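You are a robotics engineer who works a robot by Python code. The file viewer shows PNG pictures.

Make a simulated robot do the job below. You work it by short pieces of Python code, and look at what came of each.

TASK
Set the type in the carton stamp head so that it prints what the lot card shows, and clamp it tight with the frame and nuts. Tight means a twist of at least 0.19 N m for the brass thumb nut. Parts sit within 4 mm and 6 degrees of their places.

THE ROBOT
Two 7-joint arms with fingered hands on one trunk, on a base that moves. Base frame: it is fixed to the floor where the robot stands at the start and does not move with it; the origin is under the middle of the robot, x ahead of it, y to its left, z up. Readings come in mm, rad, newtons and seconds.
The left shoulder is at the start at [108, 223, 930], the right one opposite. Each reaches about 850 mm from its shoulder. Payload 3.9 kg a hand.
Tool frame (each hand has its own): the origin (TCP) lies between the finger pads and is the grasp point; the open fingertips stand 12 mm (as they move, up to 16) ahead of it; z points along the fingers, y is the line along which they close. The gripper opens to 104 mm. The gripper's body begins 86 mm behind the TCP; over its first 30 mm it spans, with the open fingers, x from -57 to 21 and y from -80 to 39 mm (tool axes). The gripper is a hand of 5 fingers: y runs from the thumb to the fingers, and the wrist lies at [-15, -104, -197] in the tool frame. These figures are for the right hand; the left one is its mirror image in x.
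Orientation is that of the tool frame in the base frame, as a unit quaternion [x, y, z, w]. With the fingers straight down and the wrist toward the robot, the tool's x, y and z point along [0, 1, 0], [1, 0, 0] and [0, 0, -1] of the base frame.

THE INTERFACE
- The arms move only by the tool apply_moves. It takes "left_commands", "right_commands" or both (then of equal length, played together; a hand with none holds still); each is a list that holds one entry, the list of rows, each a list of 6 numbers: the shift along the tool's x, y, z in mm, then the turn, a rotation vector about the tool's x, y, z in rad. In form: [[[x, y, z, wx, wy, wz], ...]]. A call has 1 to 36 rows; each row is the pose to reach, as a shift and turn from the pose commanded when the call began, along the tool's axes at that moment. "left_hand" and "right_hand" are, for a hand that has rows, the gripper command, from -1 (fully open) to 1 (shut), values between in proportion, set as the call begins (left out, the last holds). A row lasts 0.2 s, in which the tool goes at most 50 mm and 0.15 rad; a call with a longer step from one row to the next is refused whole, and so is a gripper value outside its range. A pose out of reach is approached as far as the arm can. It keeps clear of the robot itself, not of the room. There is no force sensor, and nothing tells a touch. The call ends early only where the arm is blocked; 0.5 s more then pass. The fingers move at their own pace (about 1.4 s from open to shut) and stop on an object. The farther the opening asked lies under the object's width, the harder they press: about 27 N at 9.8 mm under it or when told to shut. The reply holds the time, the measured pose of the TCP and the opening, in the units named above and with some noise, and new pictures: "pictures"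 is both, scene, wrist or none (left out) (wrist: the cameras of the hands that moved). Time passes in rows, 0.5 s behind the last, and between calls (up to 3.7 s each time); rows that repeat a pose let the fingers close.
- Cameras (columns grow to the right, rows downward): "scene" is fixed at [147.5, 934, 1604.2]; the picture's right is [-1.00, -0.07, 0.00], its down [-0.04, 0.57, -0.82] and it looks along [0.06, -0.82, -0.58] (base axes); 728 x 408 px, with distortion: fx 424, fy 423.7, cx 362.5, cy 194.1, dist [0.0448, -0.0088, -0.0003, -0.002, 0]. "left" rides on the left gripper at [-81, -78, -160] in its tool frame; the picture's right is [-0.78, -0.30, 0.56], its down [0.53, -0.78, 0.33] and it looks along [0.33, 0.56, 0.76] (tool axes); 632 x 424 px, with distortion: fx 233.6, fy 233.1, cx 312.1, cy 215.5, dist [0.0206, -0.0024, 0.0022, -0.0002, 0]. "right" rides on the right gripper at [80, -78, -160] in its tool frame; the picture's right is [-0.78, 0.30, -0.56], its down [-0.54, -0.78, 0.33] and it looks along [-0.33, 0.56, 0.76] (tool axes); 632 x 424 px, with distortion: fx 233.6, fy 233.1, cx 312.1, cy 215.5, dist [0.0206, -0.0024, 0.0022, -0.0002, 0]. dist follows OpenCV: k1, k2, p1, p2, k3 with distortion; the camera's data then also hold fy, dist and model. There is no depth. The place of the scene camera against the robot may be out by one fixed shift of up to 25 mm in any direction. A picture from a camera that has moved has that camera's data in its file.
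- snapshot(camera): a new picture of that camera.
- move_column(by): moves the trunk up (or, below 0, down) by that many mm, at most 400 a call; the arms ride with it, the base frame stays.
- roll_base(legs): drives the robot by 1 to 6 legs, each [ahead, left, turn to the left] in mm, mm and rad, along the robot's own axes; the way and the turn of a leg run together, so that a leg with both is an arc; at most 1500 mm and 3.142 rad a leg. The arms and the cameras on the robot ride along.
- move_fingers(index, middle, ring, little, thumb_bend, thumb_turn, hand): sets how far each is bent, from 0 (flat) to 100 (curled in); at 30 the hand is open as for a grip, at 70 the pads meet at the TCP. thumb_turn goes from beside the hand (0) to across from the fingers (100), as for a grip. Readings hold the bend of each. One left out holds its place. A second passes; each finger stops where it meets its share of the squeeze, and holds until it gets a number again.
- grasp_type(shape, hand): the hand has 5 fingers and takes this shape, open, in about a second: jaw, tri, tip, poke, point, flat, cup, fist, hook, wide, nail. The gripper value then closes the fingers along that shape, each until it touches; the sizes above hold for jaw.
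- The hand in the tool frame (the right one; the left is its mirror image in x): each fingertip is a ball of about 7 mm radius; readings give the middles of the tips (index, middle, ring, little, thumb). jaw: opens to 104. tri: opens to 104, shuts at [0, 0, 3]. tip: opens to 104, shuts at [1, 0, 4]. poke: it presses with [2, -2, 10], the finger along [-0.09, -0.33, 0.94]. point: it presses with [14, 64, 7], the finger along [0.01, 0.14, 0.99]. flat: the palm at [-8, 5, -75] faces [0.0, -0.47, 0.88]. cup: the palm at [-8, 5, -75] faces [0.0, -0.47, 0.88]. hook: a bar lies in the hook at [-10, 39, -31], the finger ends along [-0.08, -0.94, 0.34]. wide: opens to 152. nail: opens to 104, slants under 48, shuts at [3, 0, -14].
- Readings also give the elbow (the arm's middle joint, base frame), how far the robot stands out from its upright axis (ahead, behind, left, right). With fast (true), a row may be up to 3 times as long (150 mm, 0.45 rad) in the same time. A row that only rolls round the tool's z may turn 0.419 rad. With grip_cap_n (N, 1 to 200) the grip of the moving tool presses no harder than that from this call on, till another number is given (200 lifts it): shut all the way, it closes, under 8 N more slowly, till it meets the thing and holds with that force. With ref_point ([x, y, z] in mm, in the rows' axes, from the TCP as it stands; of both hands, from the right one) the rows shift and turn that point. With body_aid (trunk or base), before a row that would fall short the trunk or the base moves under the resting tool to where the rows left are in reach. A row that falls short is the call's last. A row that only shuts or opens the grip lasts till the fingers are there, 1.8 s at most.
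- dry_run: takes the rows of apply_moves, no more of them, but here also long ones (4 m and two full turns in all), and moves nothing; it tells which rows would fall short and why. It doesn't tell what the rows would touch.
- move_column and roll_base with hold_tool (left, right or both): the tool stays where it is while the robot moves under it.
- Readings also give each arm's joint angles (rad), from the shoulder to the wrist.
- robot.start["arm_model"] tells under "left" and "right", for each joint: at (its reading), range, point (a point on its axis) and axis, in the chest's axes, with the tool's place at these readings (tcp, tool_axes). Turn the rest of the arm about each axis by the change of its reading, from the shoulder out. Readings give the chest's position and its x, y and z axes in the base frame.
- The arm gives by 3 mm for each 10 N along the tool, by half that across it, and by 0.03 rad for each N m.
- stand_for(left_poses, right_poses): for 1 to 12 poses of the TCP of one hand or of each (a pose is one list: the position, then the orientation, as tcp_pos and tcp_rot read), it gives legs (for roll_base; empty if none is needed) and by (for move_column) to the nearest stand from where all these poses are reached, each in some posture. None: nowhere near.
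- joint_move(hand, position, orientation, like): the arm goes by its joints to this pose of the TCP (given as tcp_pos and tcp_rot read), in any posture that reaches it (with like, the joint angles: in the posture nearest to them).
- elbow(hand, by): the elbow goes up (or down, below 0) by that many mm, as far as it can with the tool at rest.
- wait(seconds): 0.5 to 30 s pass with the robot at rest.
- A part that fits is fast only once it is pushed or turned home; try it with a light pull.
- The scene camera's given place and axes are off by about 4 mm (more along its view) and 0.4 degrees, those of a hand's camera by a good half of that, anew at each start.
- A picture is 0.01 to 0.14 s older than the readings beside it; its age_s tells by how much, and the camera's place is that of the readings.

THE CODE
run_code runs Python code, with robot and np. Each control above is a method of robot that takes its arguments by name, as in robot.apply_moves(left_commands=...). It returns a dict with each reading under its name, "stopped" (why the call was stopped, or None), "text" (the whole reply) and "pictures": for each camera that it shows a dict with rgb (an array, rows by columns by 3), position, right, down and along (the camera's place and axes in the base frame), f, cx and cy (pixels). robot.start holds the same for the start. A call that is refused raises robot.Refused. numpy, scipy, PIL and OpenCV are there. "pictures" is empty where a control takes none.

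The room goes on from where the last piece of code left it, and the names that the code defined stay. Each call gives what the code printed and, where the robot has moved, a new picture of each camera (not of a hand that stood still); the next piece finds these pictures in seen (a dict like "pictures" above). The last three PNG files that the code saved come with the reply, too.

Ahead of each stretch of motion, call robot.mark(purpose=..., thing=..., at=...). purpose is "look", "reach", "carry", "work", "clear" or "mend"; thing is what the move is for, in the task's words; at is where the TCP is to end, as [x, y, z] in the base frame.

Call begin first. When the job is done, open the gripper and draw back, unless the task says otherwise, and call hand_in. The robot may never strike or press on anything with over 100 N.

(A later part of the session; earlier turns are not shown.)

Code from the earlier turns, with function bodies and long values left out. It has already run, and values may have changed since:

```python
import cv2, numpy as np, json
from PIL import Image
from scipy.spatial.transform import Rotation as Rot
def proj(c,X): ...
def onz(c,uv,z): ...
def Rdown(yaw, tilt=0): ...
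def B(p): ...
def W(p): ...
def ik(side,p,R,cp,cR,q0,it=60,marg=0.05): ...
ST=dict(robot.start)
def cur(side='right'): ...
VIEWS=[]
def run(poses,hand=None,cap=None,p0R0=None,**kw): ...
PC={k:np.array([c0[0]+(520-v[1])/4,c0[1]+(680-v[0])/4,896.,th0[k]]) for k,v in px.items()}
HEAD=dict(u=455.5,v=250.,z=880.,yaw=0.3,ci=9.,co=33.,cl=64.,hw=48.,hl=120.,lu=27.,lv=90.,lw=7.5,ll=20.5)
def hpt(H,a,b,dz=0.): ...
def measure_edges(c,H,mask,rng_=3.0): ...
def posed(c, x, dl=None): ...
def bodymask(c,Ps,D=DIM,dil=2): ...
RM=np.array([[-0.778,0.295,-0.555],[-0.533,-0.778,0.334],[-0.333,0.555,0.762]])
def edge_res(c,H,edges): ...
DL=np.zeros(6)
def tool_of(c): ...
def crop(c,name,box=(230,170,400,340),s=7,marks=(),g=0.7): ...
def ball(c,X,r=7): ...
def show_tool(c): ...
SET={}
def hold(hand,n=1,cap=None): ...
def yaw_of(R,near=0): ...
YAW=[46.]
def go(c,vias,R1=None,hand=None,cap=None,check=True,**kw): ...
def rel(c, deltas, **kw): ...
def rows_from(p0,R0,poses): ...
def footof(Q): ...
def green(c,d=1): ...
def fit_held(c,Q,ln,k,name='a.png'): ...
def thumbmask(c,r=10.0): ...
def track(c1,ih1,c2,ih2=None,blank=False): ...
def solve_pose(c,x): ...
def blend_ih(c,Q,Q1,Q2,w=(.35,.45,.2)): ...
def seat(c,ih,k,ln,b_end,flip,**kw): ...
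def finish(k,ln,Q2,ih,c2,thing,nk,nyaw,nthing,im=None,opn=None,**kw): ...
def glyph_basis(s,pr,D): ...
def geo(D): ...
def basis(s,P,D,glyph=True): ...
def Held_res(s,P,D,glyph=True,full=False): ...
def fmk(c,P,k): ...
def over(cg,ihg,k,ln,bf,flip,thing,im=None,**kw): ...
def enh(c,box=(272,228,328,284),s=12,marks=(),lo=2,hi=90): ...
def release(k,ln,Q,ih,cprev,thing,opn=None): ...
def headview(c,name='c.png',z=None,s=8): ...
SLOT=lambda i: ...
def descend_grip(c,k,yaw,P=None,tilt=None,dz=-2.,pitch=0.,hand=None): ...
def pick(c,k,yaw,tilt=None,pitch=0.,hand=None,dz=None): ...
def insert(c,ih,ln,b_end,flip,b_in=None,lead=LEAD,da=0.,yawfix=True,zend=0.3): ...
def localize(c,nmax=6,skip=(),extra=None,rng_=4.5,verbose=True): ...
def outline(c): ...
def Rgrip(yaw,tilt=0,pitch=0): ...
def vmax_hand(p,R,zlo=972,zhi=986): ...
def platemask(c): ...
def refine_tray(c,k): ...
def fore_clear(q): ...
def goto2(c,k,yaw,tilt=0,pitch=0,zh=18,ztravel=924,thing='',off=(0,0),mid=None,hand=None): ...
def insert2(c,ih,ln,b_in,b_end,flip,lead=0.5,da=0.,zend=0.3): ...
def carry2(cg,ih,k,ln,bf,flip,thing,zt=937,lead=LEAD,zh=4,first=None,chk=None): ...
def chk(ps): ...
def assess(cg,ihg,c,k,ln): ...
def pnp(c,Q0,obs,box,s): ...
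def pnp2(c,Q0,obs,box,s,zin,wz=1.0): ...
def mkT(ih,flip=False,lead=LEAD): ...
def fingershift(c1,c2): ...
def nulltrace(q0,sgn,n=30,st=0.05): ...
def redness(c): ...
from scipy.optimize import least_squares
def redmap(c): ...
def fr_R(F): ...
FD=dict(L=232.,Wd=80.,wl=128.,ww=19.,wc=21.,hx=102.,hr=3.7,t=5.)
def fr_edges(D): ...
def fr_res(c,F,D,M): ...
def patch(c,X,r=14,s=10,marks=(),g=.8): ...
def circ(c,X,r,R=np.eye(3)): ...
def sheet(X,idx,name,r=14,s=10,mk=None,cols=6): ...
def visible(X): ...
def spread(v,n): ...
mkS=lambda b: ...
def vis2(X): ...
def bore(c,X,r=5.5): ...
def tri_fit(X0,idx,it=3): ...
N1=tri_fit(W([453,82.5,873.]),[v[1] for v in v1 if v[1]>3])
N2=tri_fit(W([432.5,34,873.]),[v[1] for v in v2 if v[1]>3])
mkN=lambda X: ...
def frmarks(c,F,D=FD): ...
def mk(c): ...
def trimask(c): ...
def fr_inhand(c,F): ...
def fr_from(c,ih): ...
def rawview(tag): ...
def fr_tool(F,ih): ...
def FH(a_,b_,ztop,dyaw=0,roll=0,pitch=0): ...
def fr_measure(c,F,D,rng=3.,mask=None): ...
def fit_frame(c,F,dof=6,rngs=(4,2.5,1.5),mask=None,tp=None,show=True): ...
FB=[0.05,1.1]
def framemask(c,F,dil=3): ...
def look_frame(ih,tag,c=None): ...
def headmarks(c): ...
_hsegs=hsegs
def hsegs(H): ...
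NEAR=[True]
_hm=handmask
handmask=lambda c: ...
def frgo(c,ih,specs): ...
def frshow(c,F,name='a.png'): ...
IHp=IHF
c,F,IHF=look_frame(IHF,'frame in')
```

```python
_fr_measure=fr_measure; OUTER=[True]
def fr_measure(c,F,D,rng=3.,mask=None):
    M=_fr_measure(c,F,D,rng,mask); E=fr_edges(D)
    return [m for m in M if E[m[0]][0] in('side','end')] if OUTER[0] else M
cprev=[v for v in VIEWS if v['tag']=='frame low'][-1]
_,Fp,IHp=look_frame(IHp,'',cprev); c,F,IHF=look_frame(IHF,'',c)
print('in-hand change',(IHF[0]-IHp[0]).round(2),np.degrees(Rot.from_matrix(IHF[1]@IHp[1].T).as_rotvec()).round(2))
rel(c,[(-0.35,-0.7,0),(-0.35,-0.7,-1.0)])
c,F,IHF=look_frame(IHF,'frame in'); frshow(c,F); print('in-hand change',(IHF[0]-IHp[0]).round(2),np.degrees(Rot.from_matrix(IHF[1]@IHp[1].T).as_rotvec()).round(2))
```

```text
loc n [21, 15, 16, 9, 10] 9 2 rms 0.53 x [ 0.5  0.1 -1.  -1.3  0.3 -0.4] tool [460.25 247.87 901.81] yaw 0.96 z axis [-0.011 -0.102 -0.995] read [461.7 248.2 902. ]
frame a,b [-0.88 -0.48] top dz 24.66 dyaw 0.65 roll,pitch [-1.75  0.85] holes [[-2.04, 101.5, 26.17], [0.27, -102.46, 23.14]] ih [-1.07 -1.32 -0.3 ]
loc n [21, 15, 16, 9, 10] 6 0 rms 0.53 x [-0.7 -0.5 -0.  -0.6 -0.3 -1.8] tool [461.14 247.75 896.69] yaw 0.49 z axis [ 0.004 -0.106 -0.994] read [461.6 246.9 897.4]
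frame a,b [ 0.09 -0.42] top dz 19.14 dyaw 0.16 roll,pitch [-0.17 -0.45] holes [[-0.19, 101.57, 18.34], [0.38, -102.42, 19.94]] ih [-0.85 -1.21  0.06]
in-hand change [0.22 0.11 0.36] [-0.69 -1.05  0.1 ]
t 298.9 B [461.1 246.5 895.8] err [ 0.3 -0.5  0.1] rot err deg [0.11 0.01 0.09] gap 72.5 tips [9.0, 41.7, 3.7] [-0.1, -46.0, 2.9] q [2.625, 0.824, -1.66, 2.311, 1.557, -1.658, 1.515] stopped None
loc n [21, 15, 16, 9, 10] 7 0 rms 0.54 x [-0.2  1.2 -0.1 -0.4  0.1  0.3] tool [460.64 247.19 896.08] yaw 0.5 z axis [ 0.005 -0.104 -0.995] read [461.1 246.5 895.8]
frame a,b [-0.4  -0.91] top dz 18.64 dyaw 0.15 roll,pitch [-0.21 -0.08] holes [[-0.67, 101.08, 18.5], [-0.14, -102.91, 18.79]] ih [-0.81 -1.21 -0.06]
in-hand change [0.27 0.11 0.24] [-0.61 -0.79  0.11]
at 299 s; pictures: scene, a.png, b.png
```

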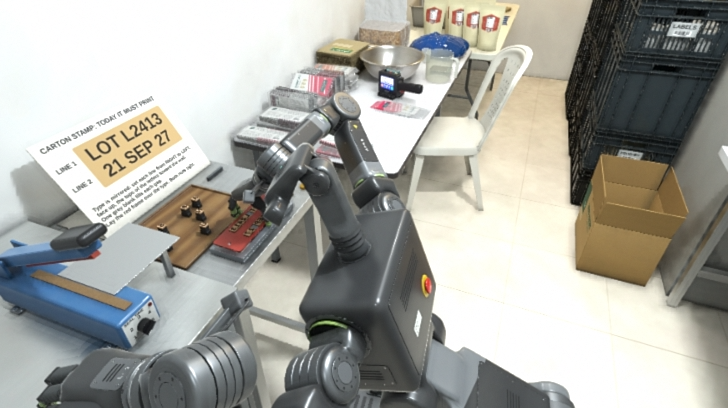

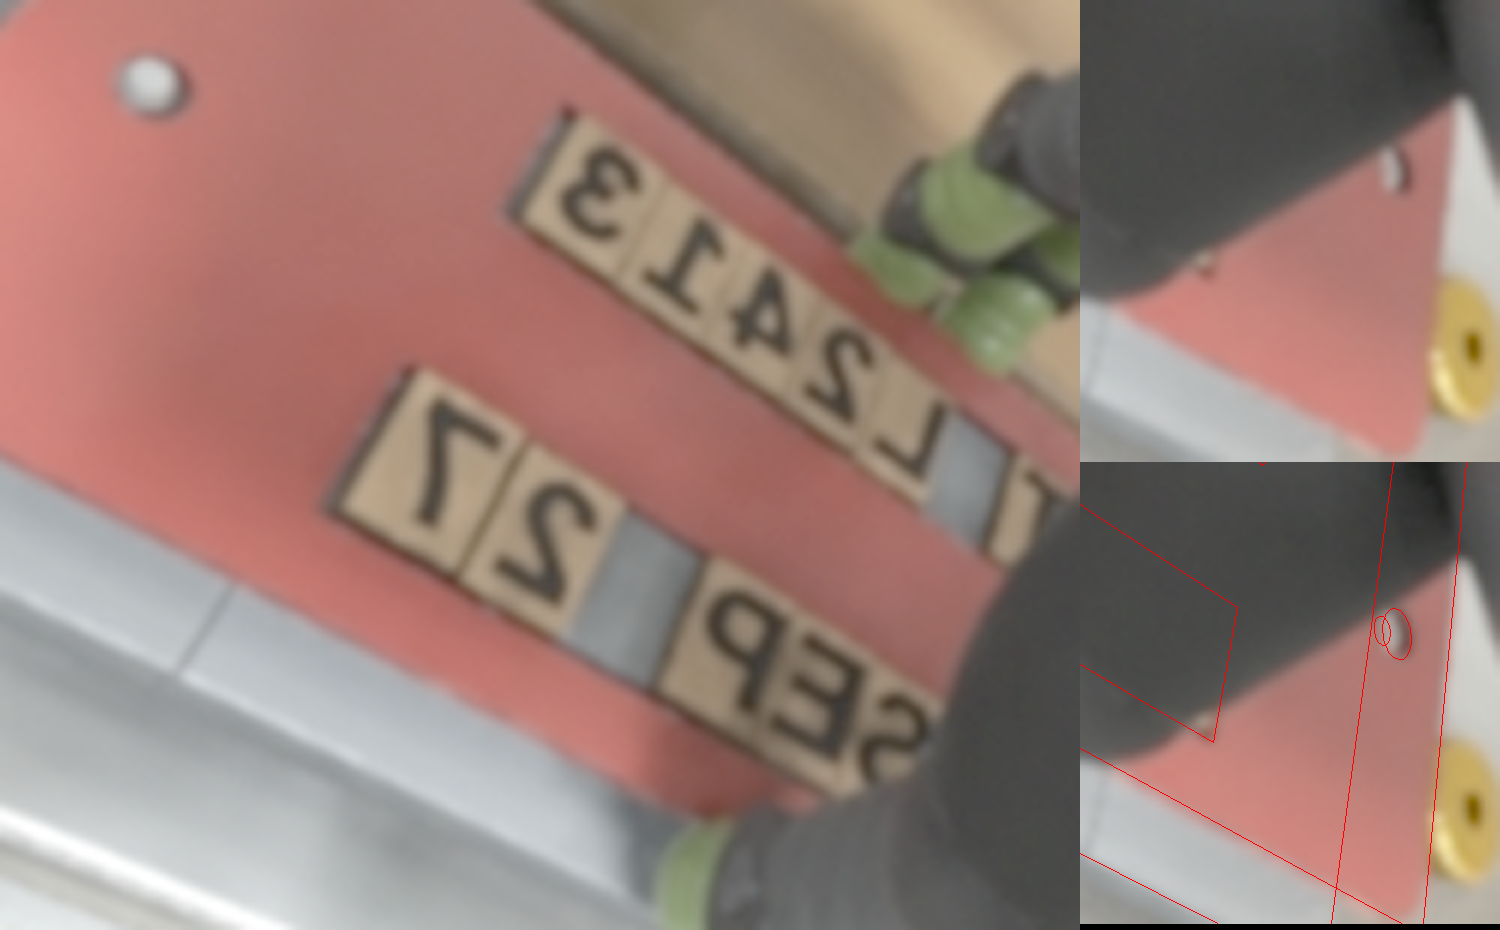

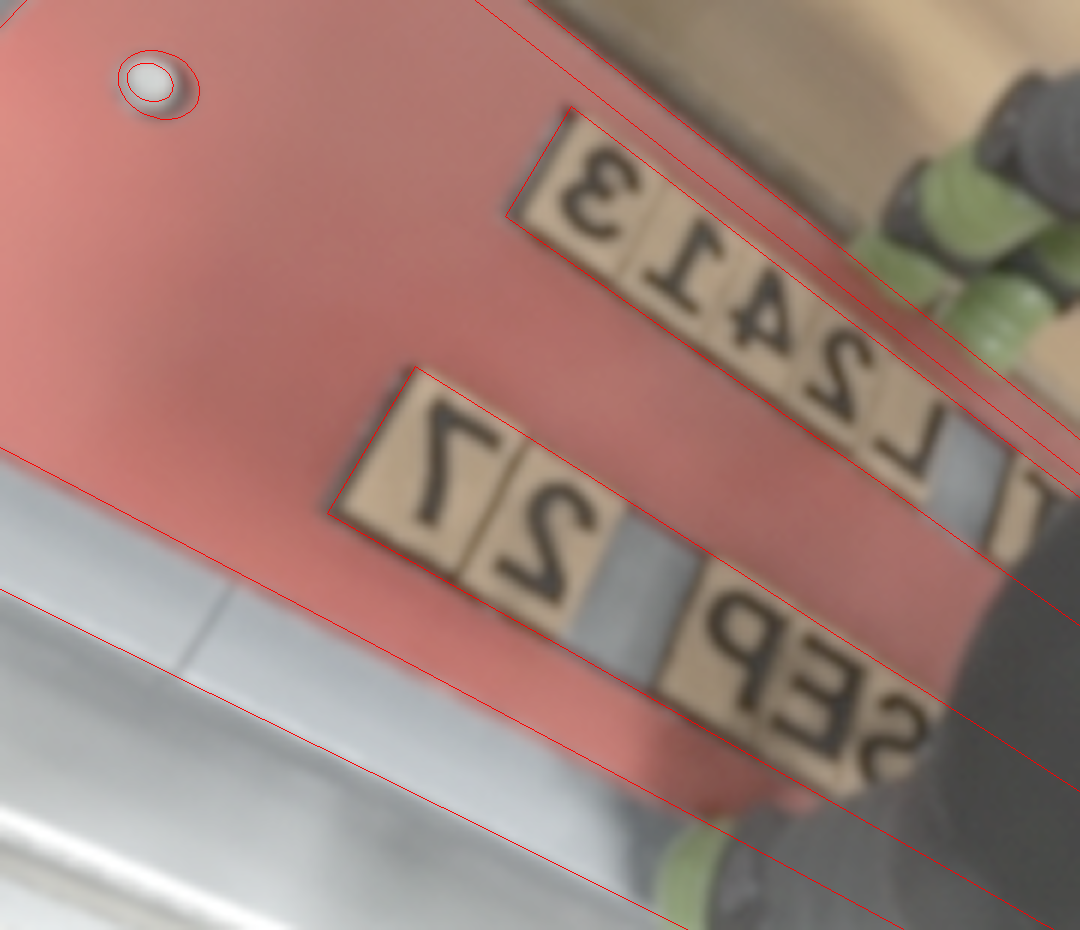

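```python
IHq=IHF
rel(c,[(0.15,0.2,-1.5),(0.15,0.25,-4.0)])
c,F,IHF=look_frame(IHF,'frame in'); frshow(c,F); print('in-hand change',(IHF[0]-IHq[0]).round(2),np.degrees(Rot.from_matrix(IHF[1]@IHq[1].T).as_rotvec()).round(2))
```

```text
t 299.6 B [462.5 246.3 892.6] err [ 1.7 -1.2  0.5] rot err deg [ 0.03 -0.12  0.09] gap 72.5 tips [9.0, 41.7, 3.7] [-0.1, -46.0, 2.9] q [2.616, 0.826, -1.665, 2.318, 1.543, -1.655, 1.52] stopped None
loc n [21, 15, 16, 10] 6 0 rms 0.70 x [ 0.8  1.8  1.1  0.2 -0.3  0.3] tool [461.31 246.95 891.86] yaw 0.5 z axis [ 0.007 -0.104 -0.995] read [462.5 246.3 892.6]
frame a,b [ 0.3  -0.93] top dz 13.96 dyaw 0.08 roll,pitch [-0.   -0.15] holes [[0.15, 101.07, 13.68], [0.45, -102.93, 14.23]] ih [-0.54 -1.17  0.37]
in-hand change [0.27 0.04 0.43] [-0.08 -0.03  0.07]
at 300 s; pictures: scene, right, a.png, b.png
```

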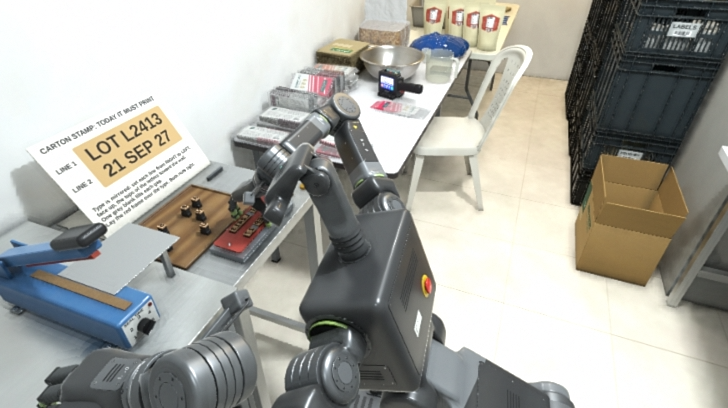

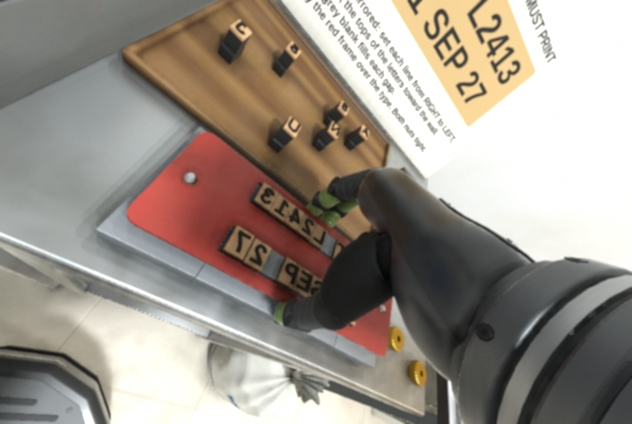

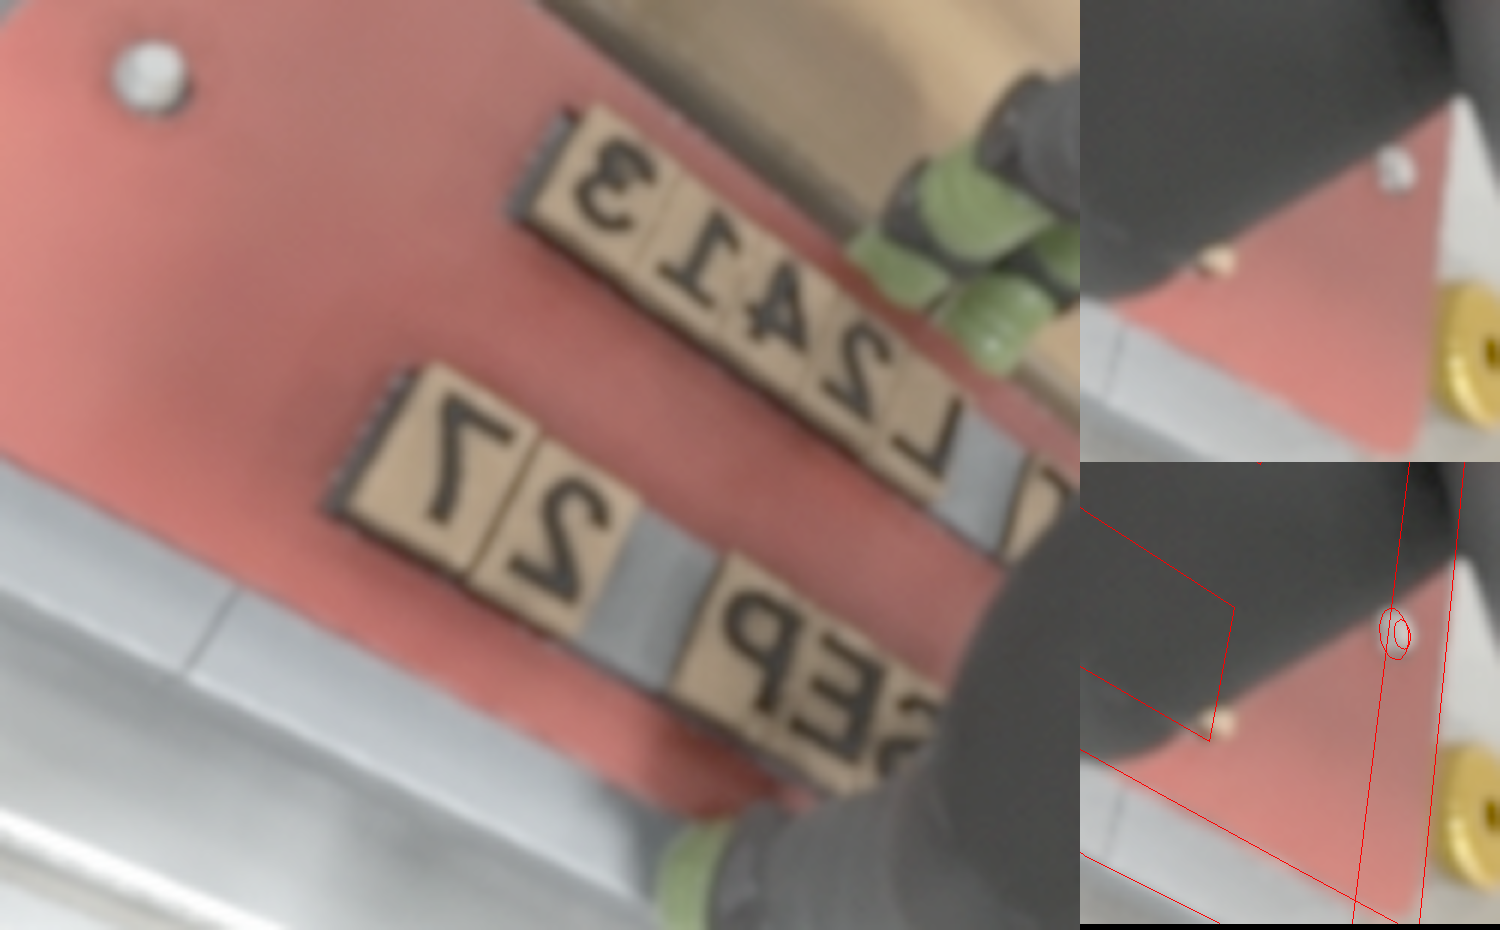

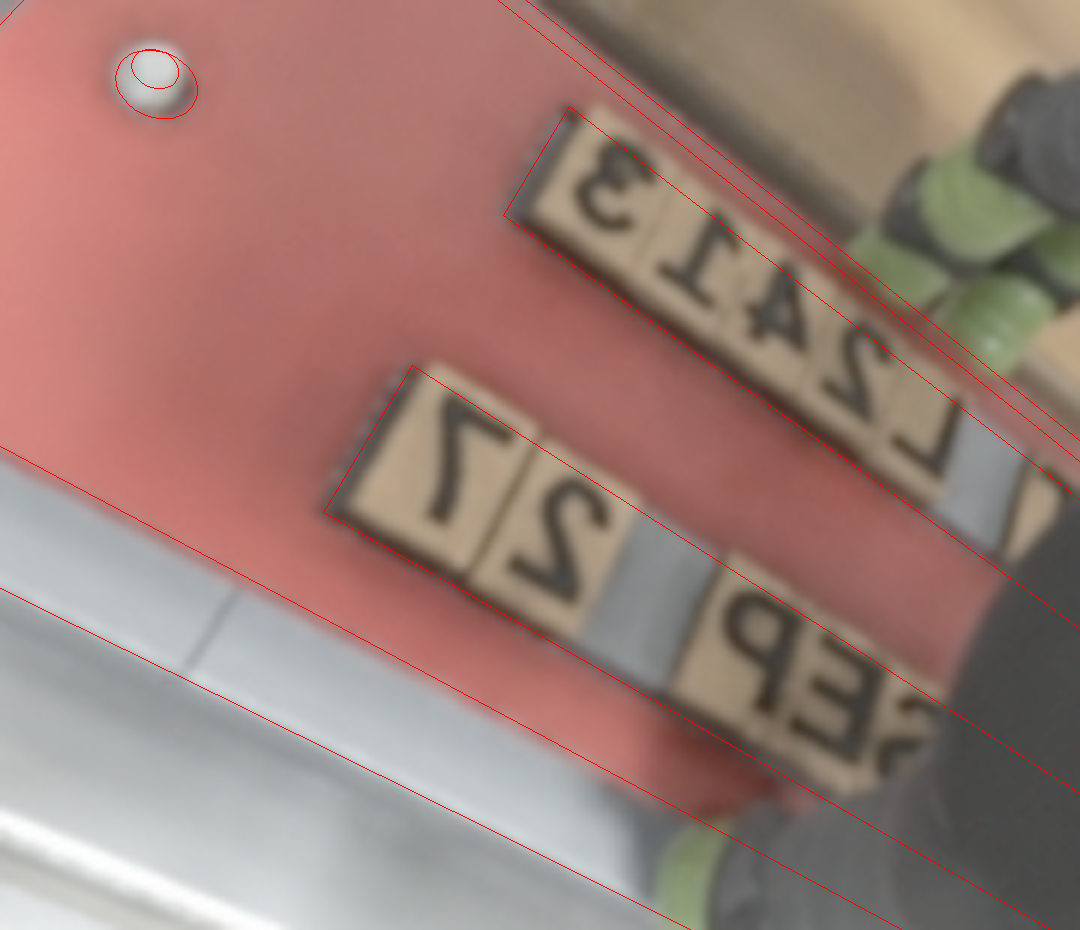

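```python
rel(c,[(-0.2,0.3,-1.8),(-0.2,0.3,-3.4)])
robot.mark(purpose='clear',thing='red frame',at=list(map(float,cur()[0])))
hold(-0.78,2)
c=rawview('frame rel'); OUTER[0]=True
F=fit_frame(c,FH(0,0,HEAD['z']+4.5),rngs=(5,3,1.5)); c,F,IHx=look_frame(fr_inhand(c,F),'',c); frshow(c,F); cr=c
```

```text
t 300.5 B [461.5 247.  890.7] err [ 0.4 -0.3  2.2] rot err deg [ 0.17 -0.64 -0.13] gap 72.5 tips [9.0, 41.7, 3.7] [-0.1, -46.0, 2.9] q [2.615, 0.824, -1.667, 2.327, 1.532, -1.653, 1.532] stopped None
t 302.2 B [462.1 247.1 890.2] err [ 0.6  0.1 -0.5] rot err deg [-0.04  0.74  0.12] gap 90.6 tips [8.1, 52.5, 3.6] [-0.1, -54.8, 3.2] q [2.609, 0.824, -1.669, 2.323, 1.538, -1.653, 1.527] stopped None
frame [459.72 246.18 882.74 -89.47  -0.36   0.19] t,bias [1.09 0.05] n 42 rms 0.09 sd [0.23 0.15 0.42 0.09 0.62 0.33]
loc n [21, 15, 16, 9, 10] 6 0 rms 0.57 x [ 0.1  1.  -0.3 -0.4  0.3 -1.3] tool [461.12 247.22 888.61] yaw 0.53 z axis [ 0.004 -0.105 -0.995] read [462.1 247.1 890.2]
frame a,b [-0.42 -0.45] top dz 5.19 dyaw 0.14 roll,pitch [-0.84  0.41] holes [[-0.67, 101.55, 5.92], [-0.17, -102.44, 4.46]] ih [ 0.26 -1.72  5.83]
at 302 s; pictures: scene, right, a.png, b.png
```

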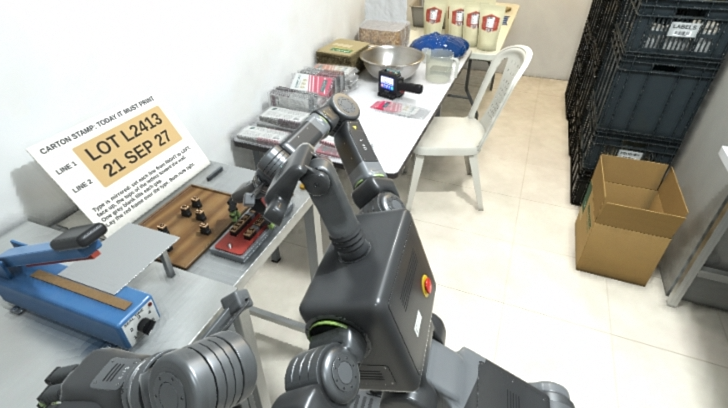

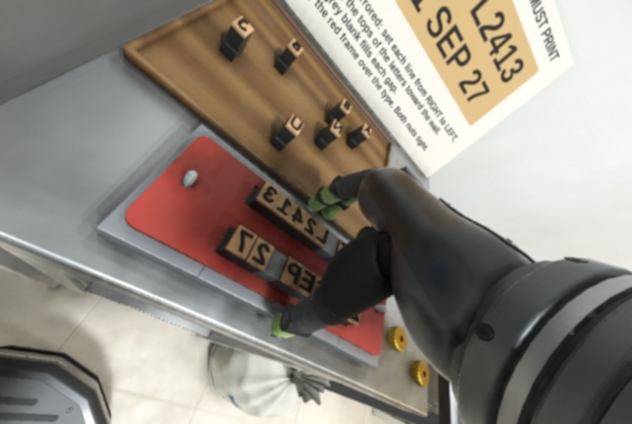

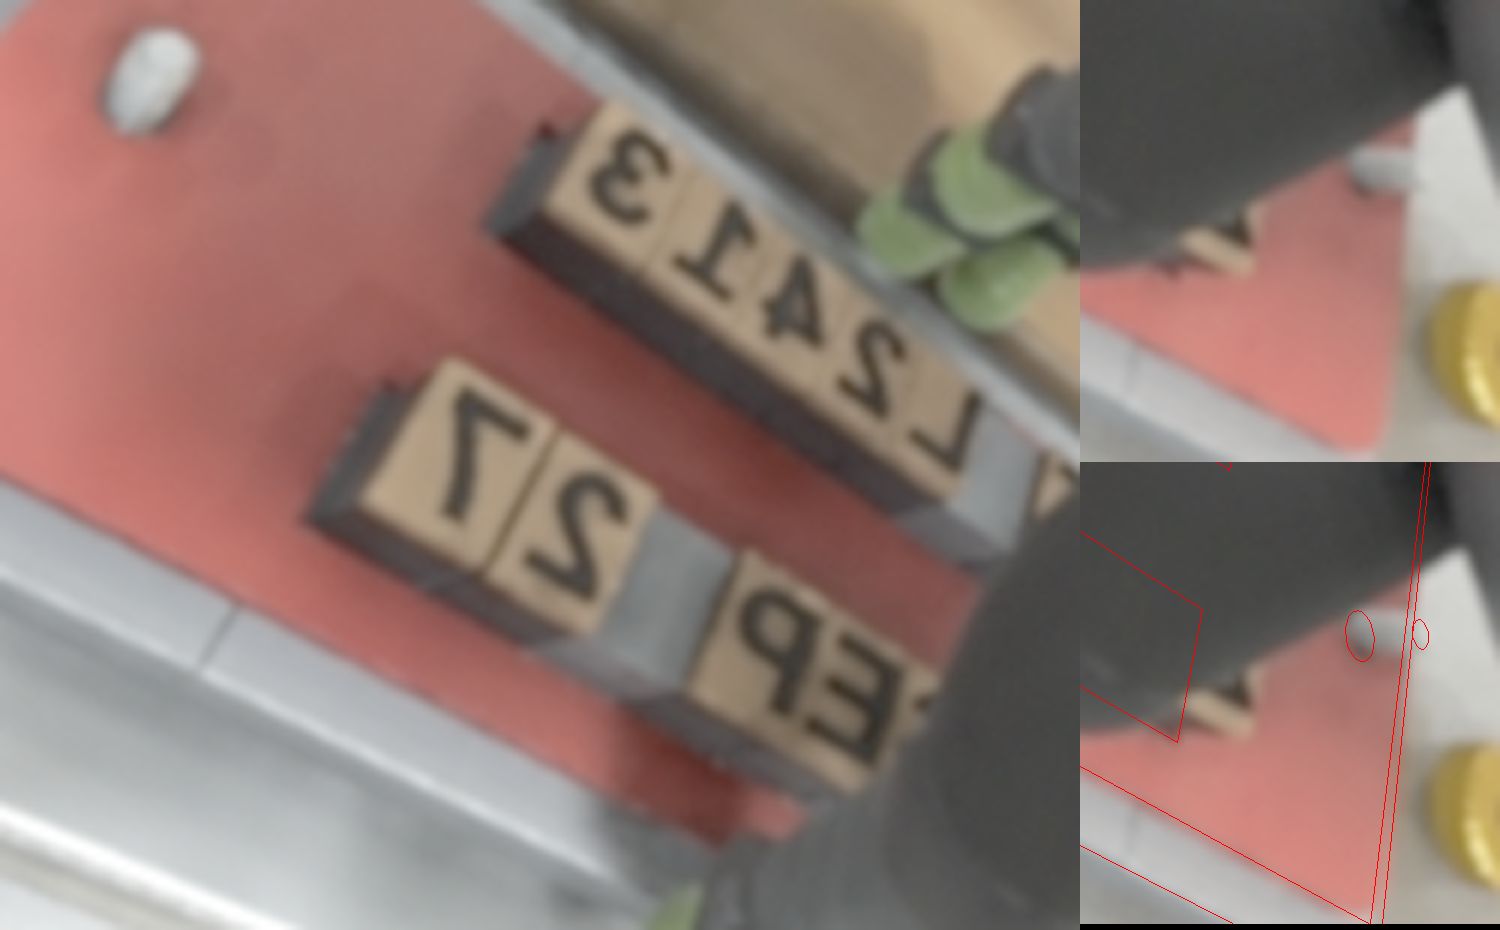

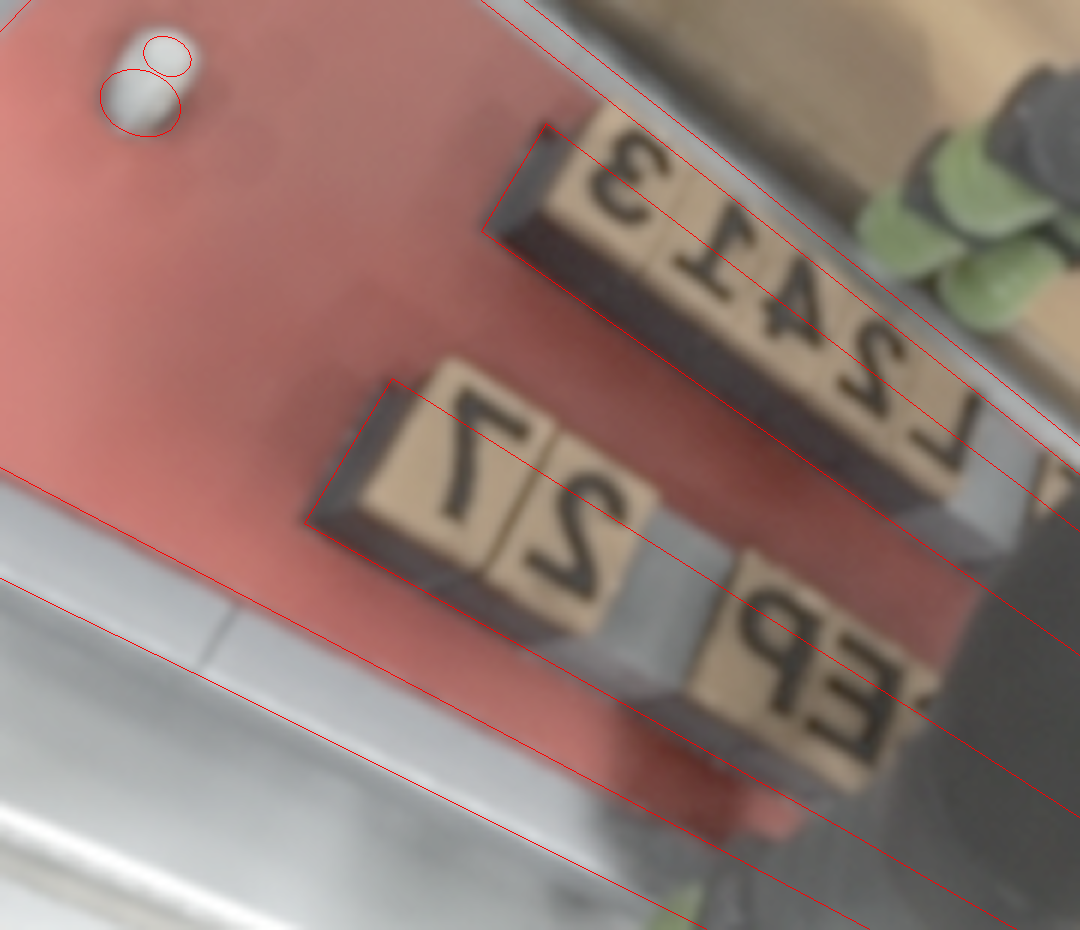

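```python
FRH=FH(-0.2,-0.2,HEAD['z']+4.5)
def dry(vias,c=None):
    p0,R0_=(c['tp'],c['tR']) if c is not None else cur()
    ps=[(W(v[:3]),Rdown(v[3])) for v in vias]
    rows=[]; prevy=yaw_of(R0_,YAW[0])
    t=robot.dry_run(right_commands=[rows_from(p0,R0_,ps)])['text']; return t.split('\n')[0]
n1=B(N1); n2=B(N2); sr=B(hpt(HEAD,0,-102)); sl=B(hpt(HEAD,0,102)); print(sr,sl)
pre=[(461,247,920,0),(n1[0],n1[1],915,70)]
for y in (120,135,150):
    print(y,dry(pre+[(n1[0],n1[1],895,y),(n1[0],n1[1],871,y),(n1[0],n1[1],915,y),(sr[0],sr[1],915,y),(sr[0],sr[1],903,y)]+[(sr[0],sr[1],900,yy) for yy in np.arange(y-30,-121,-30)]))
print(dry([(461,247,920,0),(sr[0],sr[1],915,60)]+[(sr[0],sr[1],895,yy) for yy in np.arange(90,241,15)]))
print(dry([(461,247,920,0),(sl[0],sl[1],915,60)]+[(sl[0],sl[1],895,yy) for yy in np.arange(90,241,15)]))
print(dry([(461,247,920,0),(sl[0],sl[1],915,0)]+[(sl[0],sl[1],895,yy) for yy in np.arange(-15,-136,-15)]))
cp=np.array(ST['chest position']); cR=np.array(ST['chest axes']).T
for S in (sr,sl):
    q=np.array(ST['right_joint angles']); out=[]
    for yy in list(range(0,181,30)):
        q,e,Ps=ik('right',W([S[0],S[1],895]),Rdown(yy),cp,cR,q); out.append((yy,q.round(2).tolist(),round(e,1),fore_clear(q)))
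    q=np.array(ST['right_joint angles'])
    for yy in (-30,-60,-90):
        q,e,Ps=ik('right',W([S[0],S[1],895]),Rdown(yy),cp,cR,q); out.append((yy,q.round(2).tolist(),round(e,1),fore_clear(q)))
    for o_ in out: print(o_)
```

```text
[460.397 145.305 877.583] [459.28  349.302 877.583]
120 every row is in reach
135 every row is in reach
150 every row is in reach
right hand would fall short: row 13 (row 13: joint 6, 7 at its end (1 is at the shoulder); short by 1.0 mm and 0.192 rad; another posture of the arm reaches the last pose; with body_aid the robot looks for a place from which the rows are in reach)
every row is in reach
right hand would fall short: row 11 (row 11: joint 1, 3, 5, 7 at its end (1 is at the shoulder); short by 2.0 mm and 0.157 rad; another posture of the arm reaches the last pose; with body_aid the robot looks for a place from which the rows are in reach)
(0, [2.46, 1.27, -1.46, 2.37, 1.52, -1.67, 1.19], np.float64(0.1), np.float64(105.5))
(30, [2.28, 1.39, -1.3, 2.28, 1.71, -1.44, 0.54], np.float64(0.0), np.float64(105.4))
(60, [2.14, 1.39, -1.22, 2.11, 1.99, -1.38, -0.11], np.float64(0.0), np.float64(105.0))
(90, [2.04, 1.28, -1.17, 1.92, 2.22, -1.54, -0.65], np.float64(0.0), np.float64(84.8))
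(120, [2.02, 1.12, -1.17, 1.76, 2.35, -1.79, -1.07], np.float64(0.1), np.float64(45.5))
(150, [2.25, 1.0, -1.52, 1.65, 2.47, -1.96, -1.56], np.float64(0.1), np.float64(4.4))
(180, [2.72, 0.77, -2.22, 1.63, 2.59, -1.96, -2.27], np.float64(0.3), np.float64(66.1))
(-30, [2.59, 1.07, -1.63, 2.34, 1.53, -1.91, 1.8], np.float64(0.1), np.float64(105.5))
(-60, [2.82, 0.84, -1.99, 2.22, 1.74, -1.95, 2.32], np.float64(0.1), np.float64(105.5))
(-90, [2.9, 0.67, -2.2, 2.04, 2.01, -1.95, 2.72], np.float64(0.1), np.float64(105.5))
(0, [2.51, 0.53, -1.57, 2.17, 1.53, -1.64, 1.74], np.float64(0.0), np.float64(105.5))
(30, [2.35, 0.7, -1.43, 2.2, 1.5, -1.44, 1.16], np.float64(0.0), np.float64(105.5))
(60, [2.19, 0.78, -1.3, 2.12, 1.68, -1.28, 0.5], np.float64(0.0), np.float64(105.4))
(90, [2.05, 0.74, -1.18, 1.94, 1.95, -1.33, -0.16], np.float64(0.0), np.float64(104.7))
(120, [1.98, 0.61, -1.12, 1.73, 2.16, -1.55, -0.7], np.float64(0.0), np.float64(81.4))
(150, [2.01, 0.46, -1.18, 1.54, 2.3, -1.81, -1.16], np.float64(0.1), np.float64(37.1))
(180, [2.31, 0.35, -1.63, 1.4, 2.55, -1.9, -1.8], np.float64(0.1), np.float64(28.1))
(-30, [2.62, 0.34, -1.71, 2.03, 1.71, -1.8, 2.21], np.float64(0.1), np.float64(105.5))
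(-60, [2.71, 0.19, -1.86, 1.83, 1.97, -1.87, 2.58], np.float64(0.1), np.float64(105.5))
(-90, [2.75, 0.07, -2.04, 1.62, 2.27, -1.9, 2.89], np.float64(0.1), np.float64(105.5))
at 302 s; pictures: scene
```

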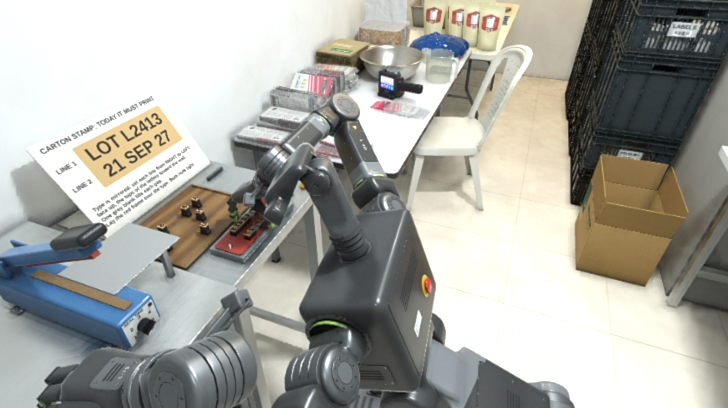

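```python
YN=110.
s0=B(cr['tp']); g=W([n1[0],n1[1],871])-Rdown(YN)@np.array([0,1.0,0]); e=B(g)
robot.mark(purpose='reach',thing='brass thumb nut',at=list(map(float,g)))
go(cr,[(s0[0],s0[1],922,0),(e[0],e[1],922,YN),(e[0],e[1],898,YN)],blend=[(10,25),(25,8)])
c=rawview('hover N1'); print(B(c['tp']).round(1))
mk=[circ(c,N1,12),circ(c,N1,3)]+headmarks(c)+frmarks(c,FRH)
crop(c,'a.png',box=(100,60,480,400),s=4,marks=mk); None
```

```text
t 307.1 B [453.   79.6 897.7] err [-0.1 -0.  -0.3] rot err deg [ 0.07 -0.22  0.06] gap 90.6 tips [8.1, 52.5, 3.6] [-0.1, -54.8, 3.2] q [2.272, 1.332, -1.475, 1.754, 2.384, -1.765, -1.136] stopped None
20 rows
[450.9  77.6 897. ]
at 307 s; pictures: scene, right, a.png
```

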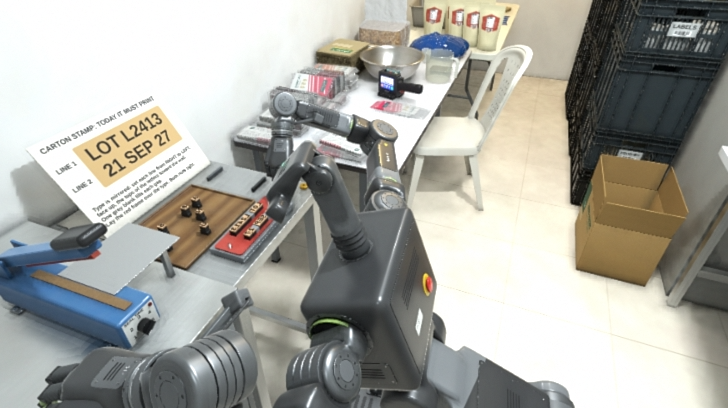

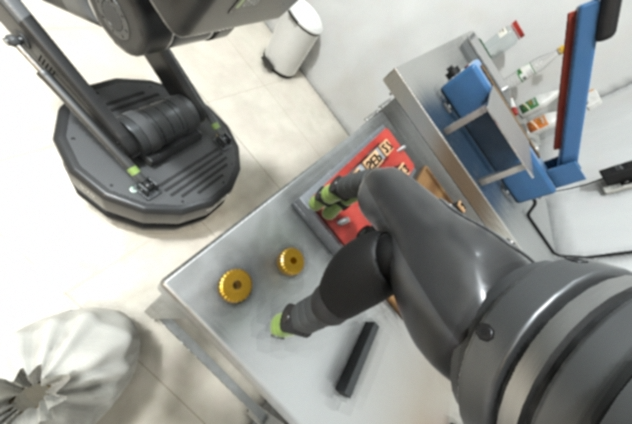

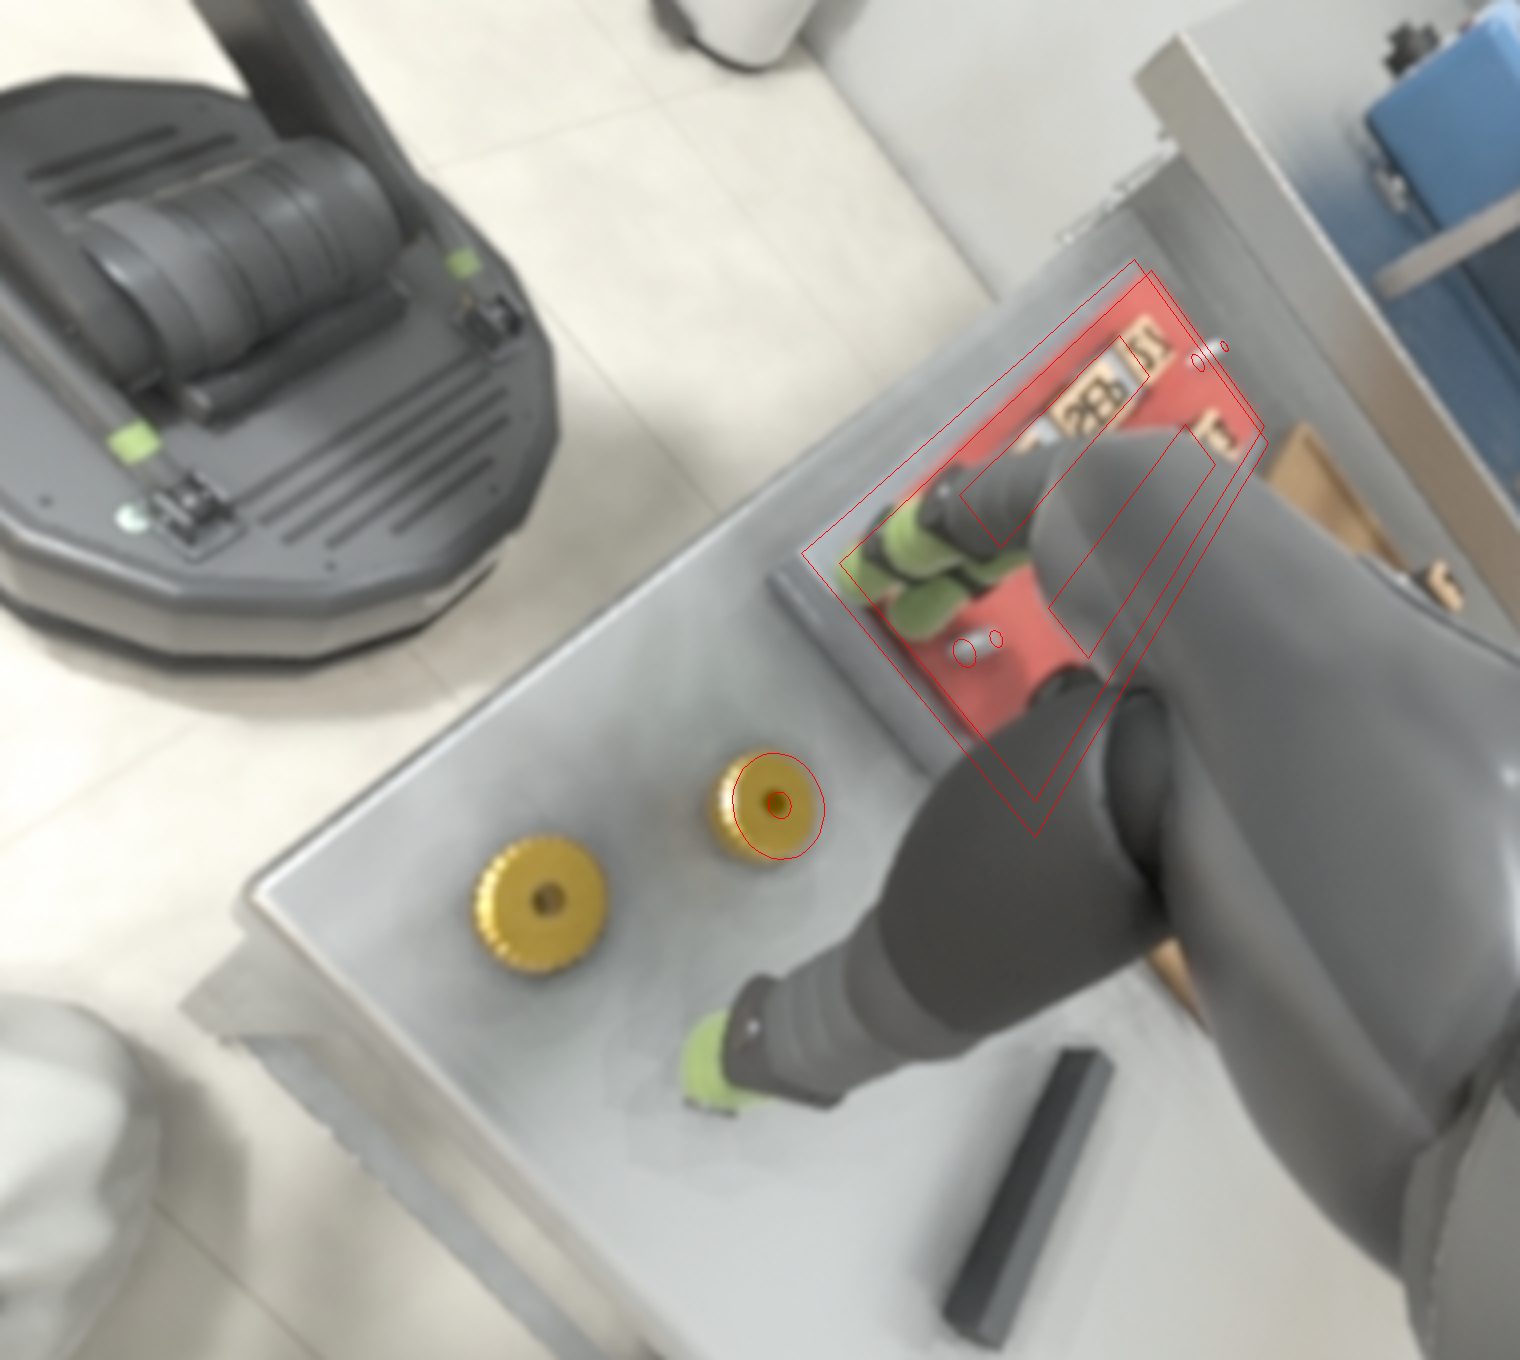

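```python
def narrowmask(c):
    m=_hm(c)
    cm=dict(c); cm.update(position=np.array([80,-78,-160.]),right=RM[0],down=RM[1],along=RM[2]); mm=m.astype(np.uint8)
    for j in (0,1):
        t=c['tips'][j]
        for s in np.linspace(0,1,12):
            X=t+(np.array([t[0],t[1]*.6+22,-32.])-t)*s; uv=proj(cm,X); cv2.circle(mm,tuple(int(round(x)) for x in uv),12,1,-1)
    return mm>0
handmask=lambda c:(trimask(c) if abs(c['tips'][0][1])>35 else narrowmask(c))
def loc2(c,bores=(),pts=(),extra=None,frame=True,tray=True,verbose=True):
    # camera pose from nut bores, given points, the seated frame's outer edges, the head's edges and spare type
    x=np.zeros(6); c.update(posed(c,x,DL)); hm=handmask(c)|platemask(c)
    if extra is not None: hm=hm|extra
    obs={}
    if tray:
        localize(c,extra=hm|framemask(c,FRH),verbose=False); obs=c['obs']; x=c['x']
    D=dict(FD); D['t']=FB[1]; ob=[]
    for rep,rg in enumerate((4,2.5,1.5)):
        ob=[(X,bore(c,X),0.25) for X in bores]+list(pts)+[(W(PC[k][:3]),o[0],0.3) for k,o in obs.items()]
        M=fr_measure(c,FRH,FD,rg,hm|bodymask(c,list(SET.values()),dil=1)) if frame else []
        E=[e for e in measure_edges(c,HEAD,hm|framemask(c,FRH,1)|bodymask(c,list(SET.values()),dil=1),rg) if e[0][:4] in('near','seam','endd') or e[0][:3]=='far']
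        def f(x):
            cc=posed(c,x,DL); out=[x/np.array([1.2,1.2,1.2,2.5,2.5,2.5]),edge_res(cc,HEAD,E)/1.5,(fr_res(cc,FRH,D,M)+FB[0])/0.7]
            out+=[(proj(cc,X)-uv)/sg for X,uv,sg in ob]
            return np.concatenate(out)
        s=least_squares(f,x,loss='soft_l1',f_scale=1.5); x=s.x; c.update(posed(c,x,DL))
    c['x']=x; c['tp'],c['tR']=tool_of(c); c['fM']=M; c['edges']=E
    if verbose: print('loc2 pts',len(ob),'frame',len(M),'head',len(E),'rms %.2f'%np.sqrt(np.mean(s.fun**2)),'x',x.round(1),end=' '); show_tool(c)
    return c
c=loc2(c,bores=(N1,N2),tray=False)
print([(bore(c,X)-proj(c,X)).round(2) for X in (N1,N2)])
ZB=860.2
g=W([n1[0],n1[1],ZB+7.3+3.7])-Rdown(YN)@np.array([0,1.0,0]); Rg=Rdown(YN)
d=g-c['tp']; hz=np.r_[d[:2],0]; vz=np.r_[0,0,d[2]]
run([(c['tp']+.5*hz,Rg),(c['tp']+hz+.05*vz,Rg),(c['tp']+hz+.2*vz,Rg),(c['tp']+hz+.55*vz,Rg),(c['tp']+hz+.85*vz,Rg),(g,Rg)],p0R0=(c['tp'],c['tR']),hand=0.31); YAW[0]=YN
ca=loc2(rawview('at N1'),bores=(N1,N2),tray=False); print(ca['tR'].T@(N1-ca['tp']),ST['right_fingertips'])
def tips3(c): return [ball(c,c['tp']+c['tR']@t,7) for t in c['tips'][[0,1,4]]]
Image.fromarray(np.hstack([crop(ca,None,box=(265,215,345,295),s=9,g=.6,marks=m) for m in ([],[circ(ca,N1,12),circ(ca,N1,3)]+tips3(ca))])).save('a.png')
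```

```text
loc2 pts 2 frame 23 head 2 rms 0.25 x [ 1.2  0.2  0.2  0.  -0.8 -1.2] tool [452.29  78.13 897.27] yaw 109.88 z axis [ 0.005  0.001 -1.   ] read [453.   79.6 897.7]
[array([ 0.07, -0.04]), array([-0.04,  0.01])]
t 308.7 B [453.4  80.  872.4] err [0.3 0.4 1.2] rot err deg [-0.11  0.32 -0.05] gap 36.5 tips [9.0, 25.0, 3.8] [-0.5, -25.9, 3.1] q [2.217, 1.351, -1.489, 1.787, 2.356, -1.717, -1.168] stopped None
loc2 pts 2 frame 27 head 3 rms 0.24 x [ 0.8  0.5 -0.  -0.3 -0.2 -2.1] tool [452.99  79.86 871.43] yaw 109.89 z axis [-0.005 -0.001 -1.   ] read [453.4  80.  872.4]
[-0.023  0.716  1.25 ] [[9.0, 25.0, 3.8], [-7.7, 23.4, 3.2], [-24.6, -7.1, -55.6], [-35.7, -7.9, -61.0], [-0.5, -25.9, 3.1]]
at 309 s; pictures: scene, right, a.png
```

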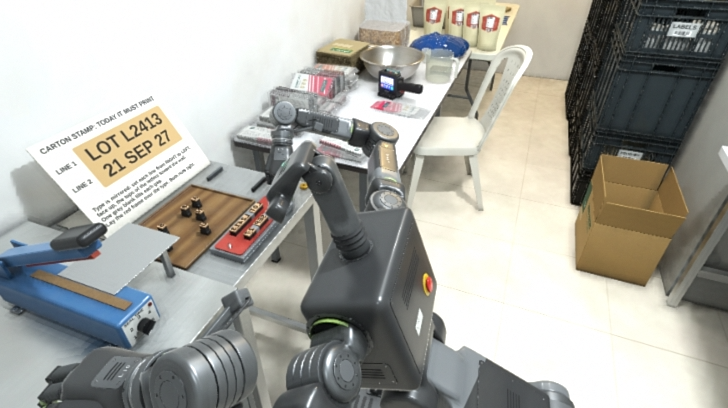

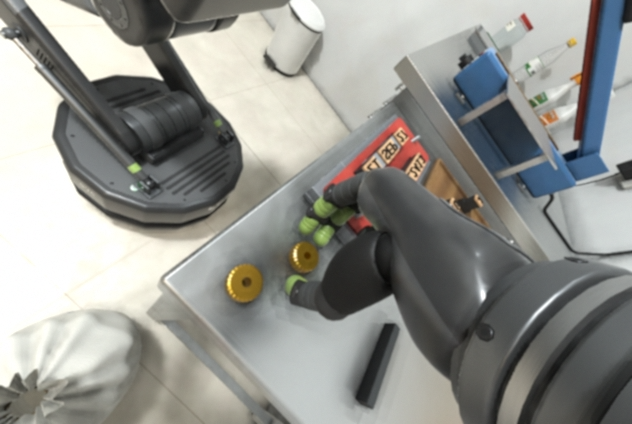

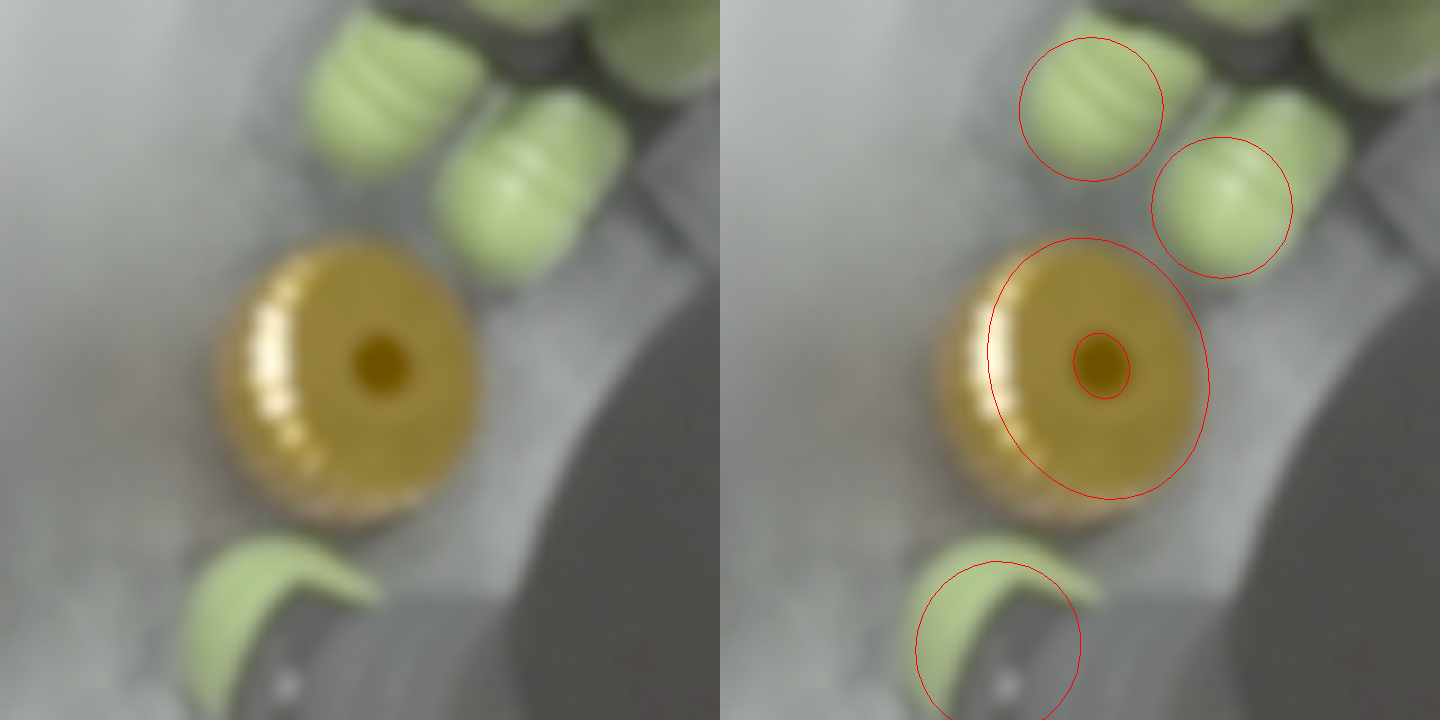

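```python
rel(ca,[(0,0,-1.0),(0,0,-1.0),(0,0,-1.0)],hand=1,cap=12)
cg=loc2(rawview('grip N1'),bores=(N2,),tray=False); print(ST['right_fingertips'])
def nut_in(c,X0,z):
    uv=bore(c,X0,5); X=onz(c,uv,z); X=np.array(X).ravel(); uv=bore(c,X,5); return np.array(onz(c,uv,z)).ravel(),uv
Xg,uvg=nut_in(cg,N1,N1[2]); print(B(Xg).round(2),(cg['tR'].T@(Xg-cg['tp'])).round(2),uvg)
Image.fromarray(np.hstack([crop(cg,None,box=(265,215,345,295),s=9,g=.6,marks=m) for m in ([],[circ(cg,Xg,12),circ(cg,Xg,3),circ(cg,Xg-[0,0,10],12)]+tips3(cg))])).save('a.png')
```

```text
t 310.3 B [453.2  80.5 871.9] err [0.2 0.6 1.5] rot err deg [-0.05  0.05  0.06] gap 18.8 tips [9.6, 13.9, 3.1] [0.2, -18.2, 1.4] q [2.215, 1.351, -1.489, 1.787, 2.358, -1.716, -1.168] stopped None
loc2 pts 1 frame 27 head 3 rms 0.24 x [ 0.9  0.5 -0.1 -0.1 -0.3 -2.1] tool [452.87  80.36 870.9 ] yaw 109.87 z axis [-0.006 -0.001 -1.   ] read [453.2  80.5 871.9]
[[9.6, 13.9, 3.1], [-9.5, 13.1, 3.2], [-25.0, -7.1, -59.3], [-36.0, -8.2, -66.0], [0.2, -18.2, 1.4]]
[452.92  80.65 870.19] [-0.16  0.25  0.72] [307.24  255.592]
at 310 s; pictures: scene, right, a.png
```

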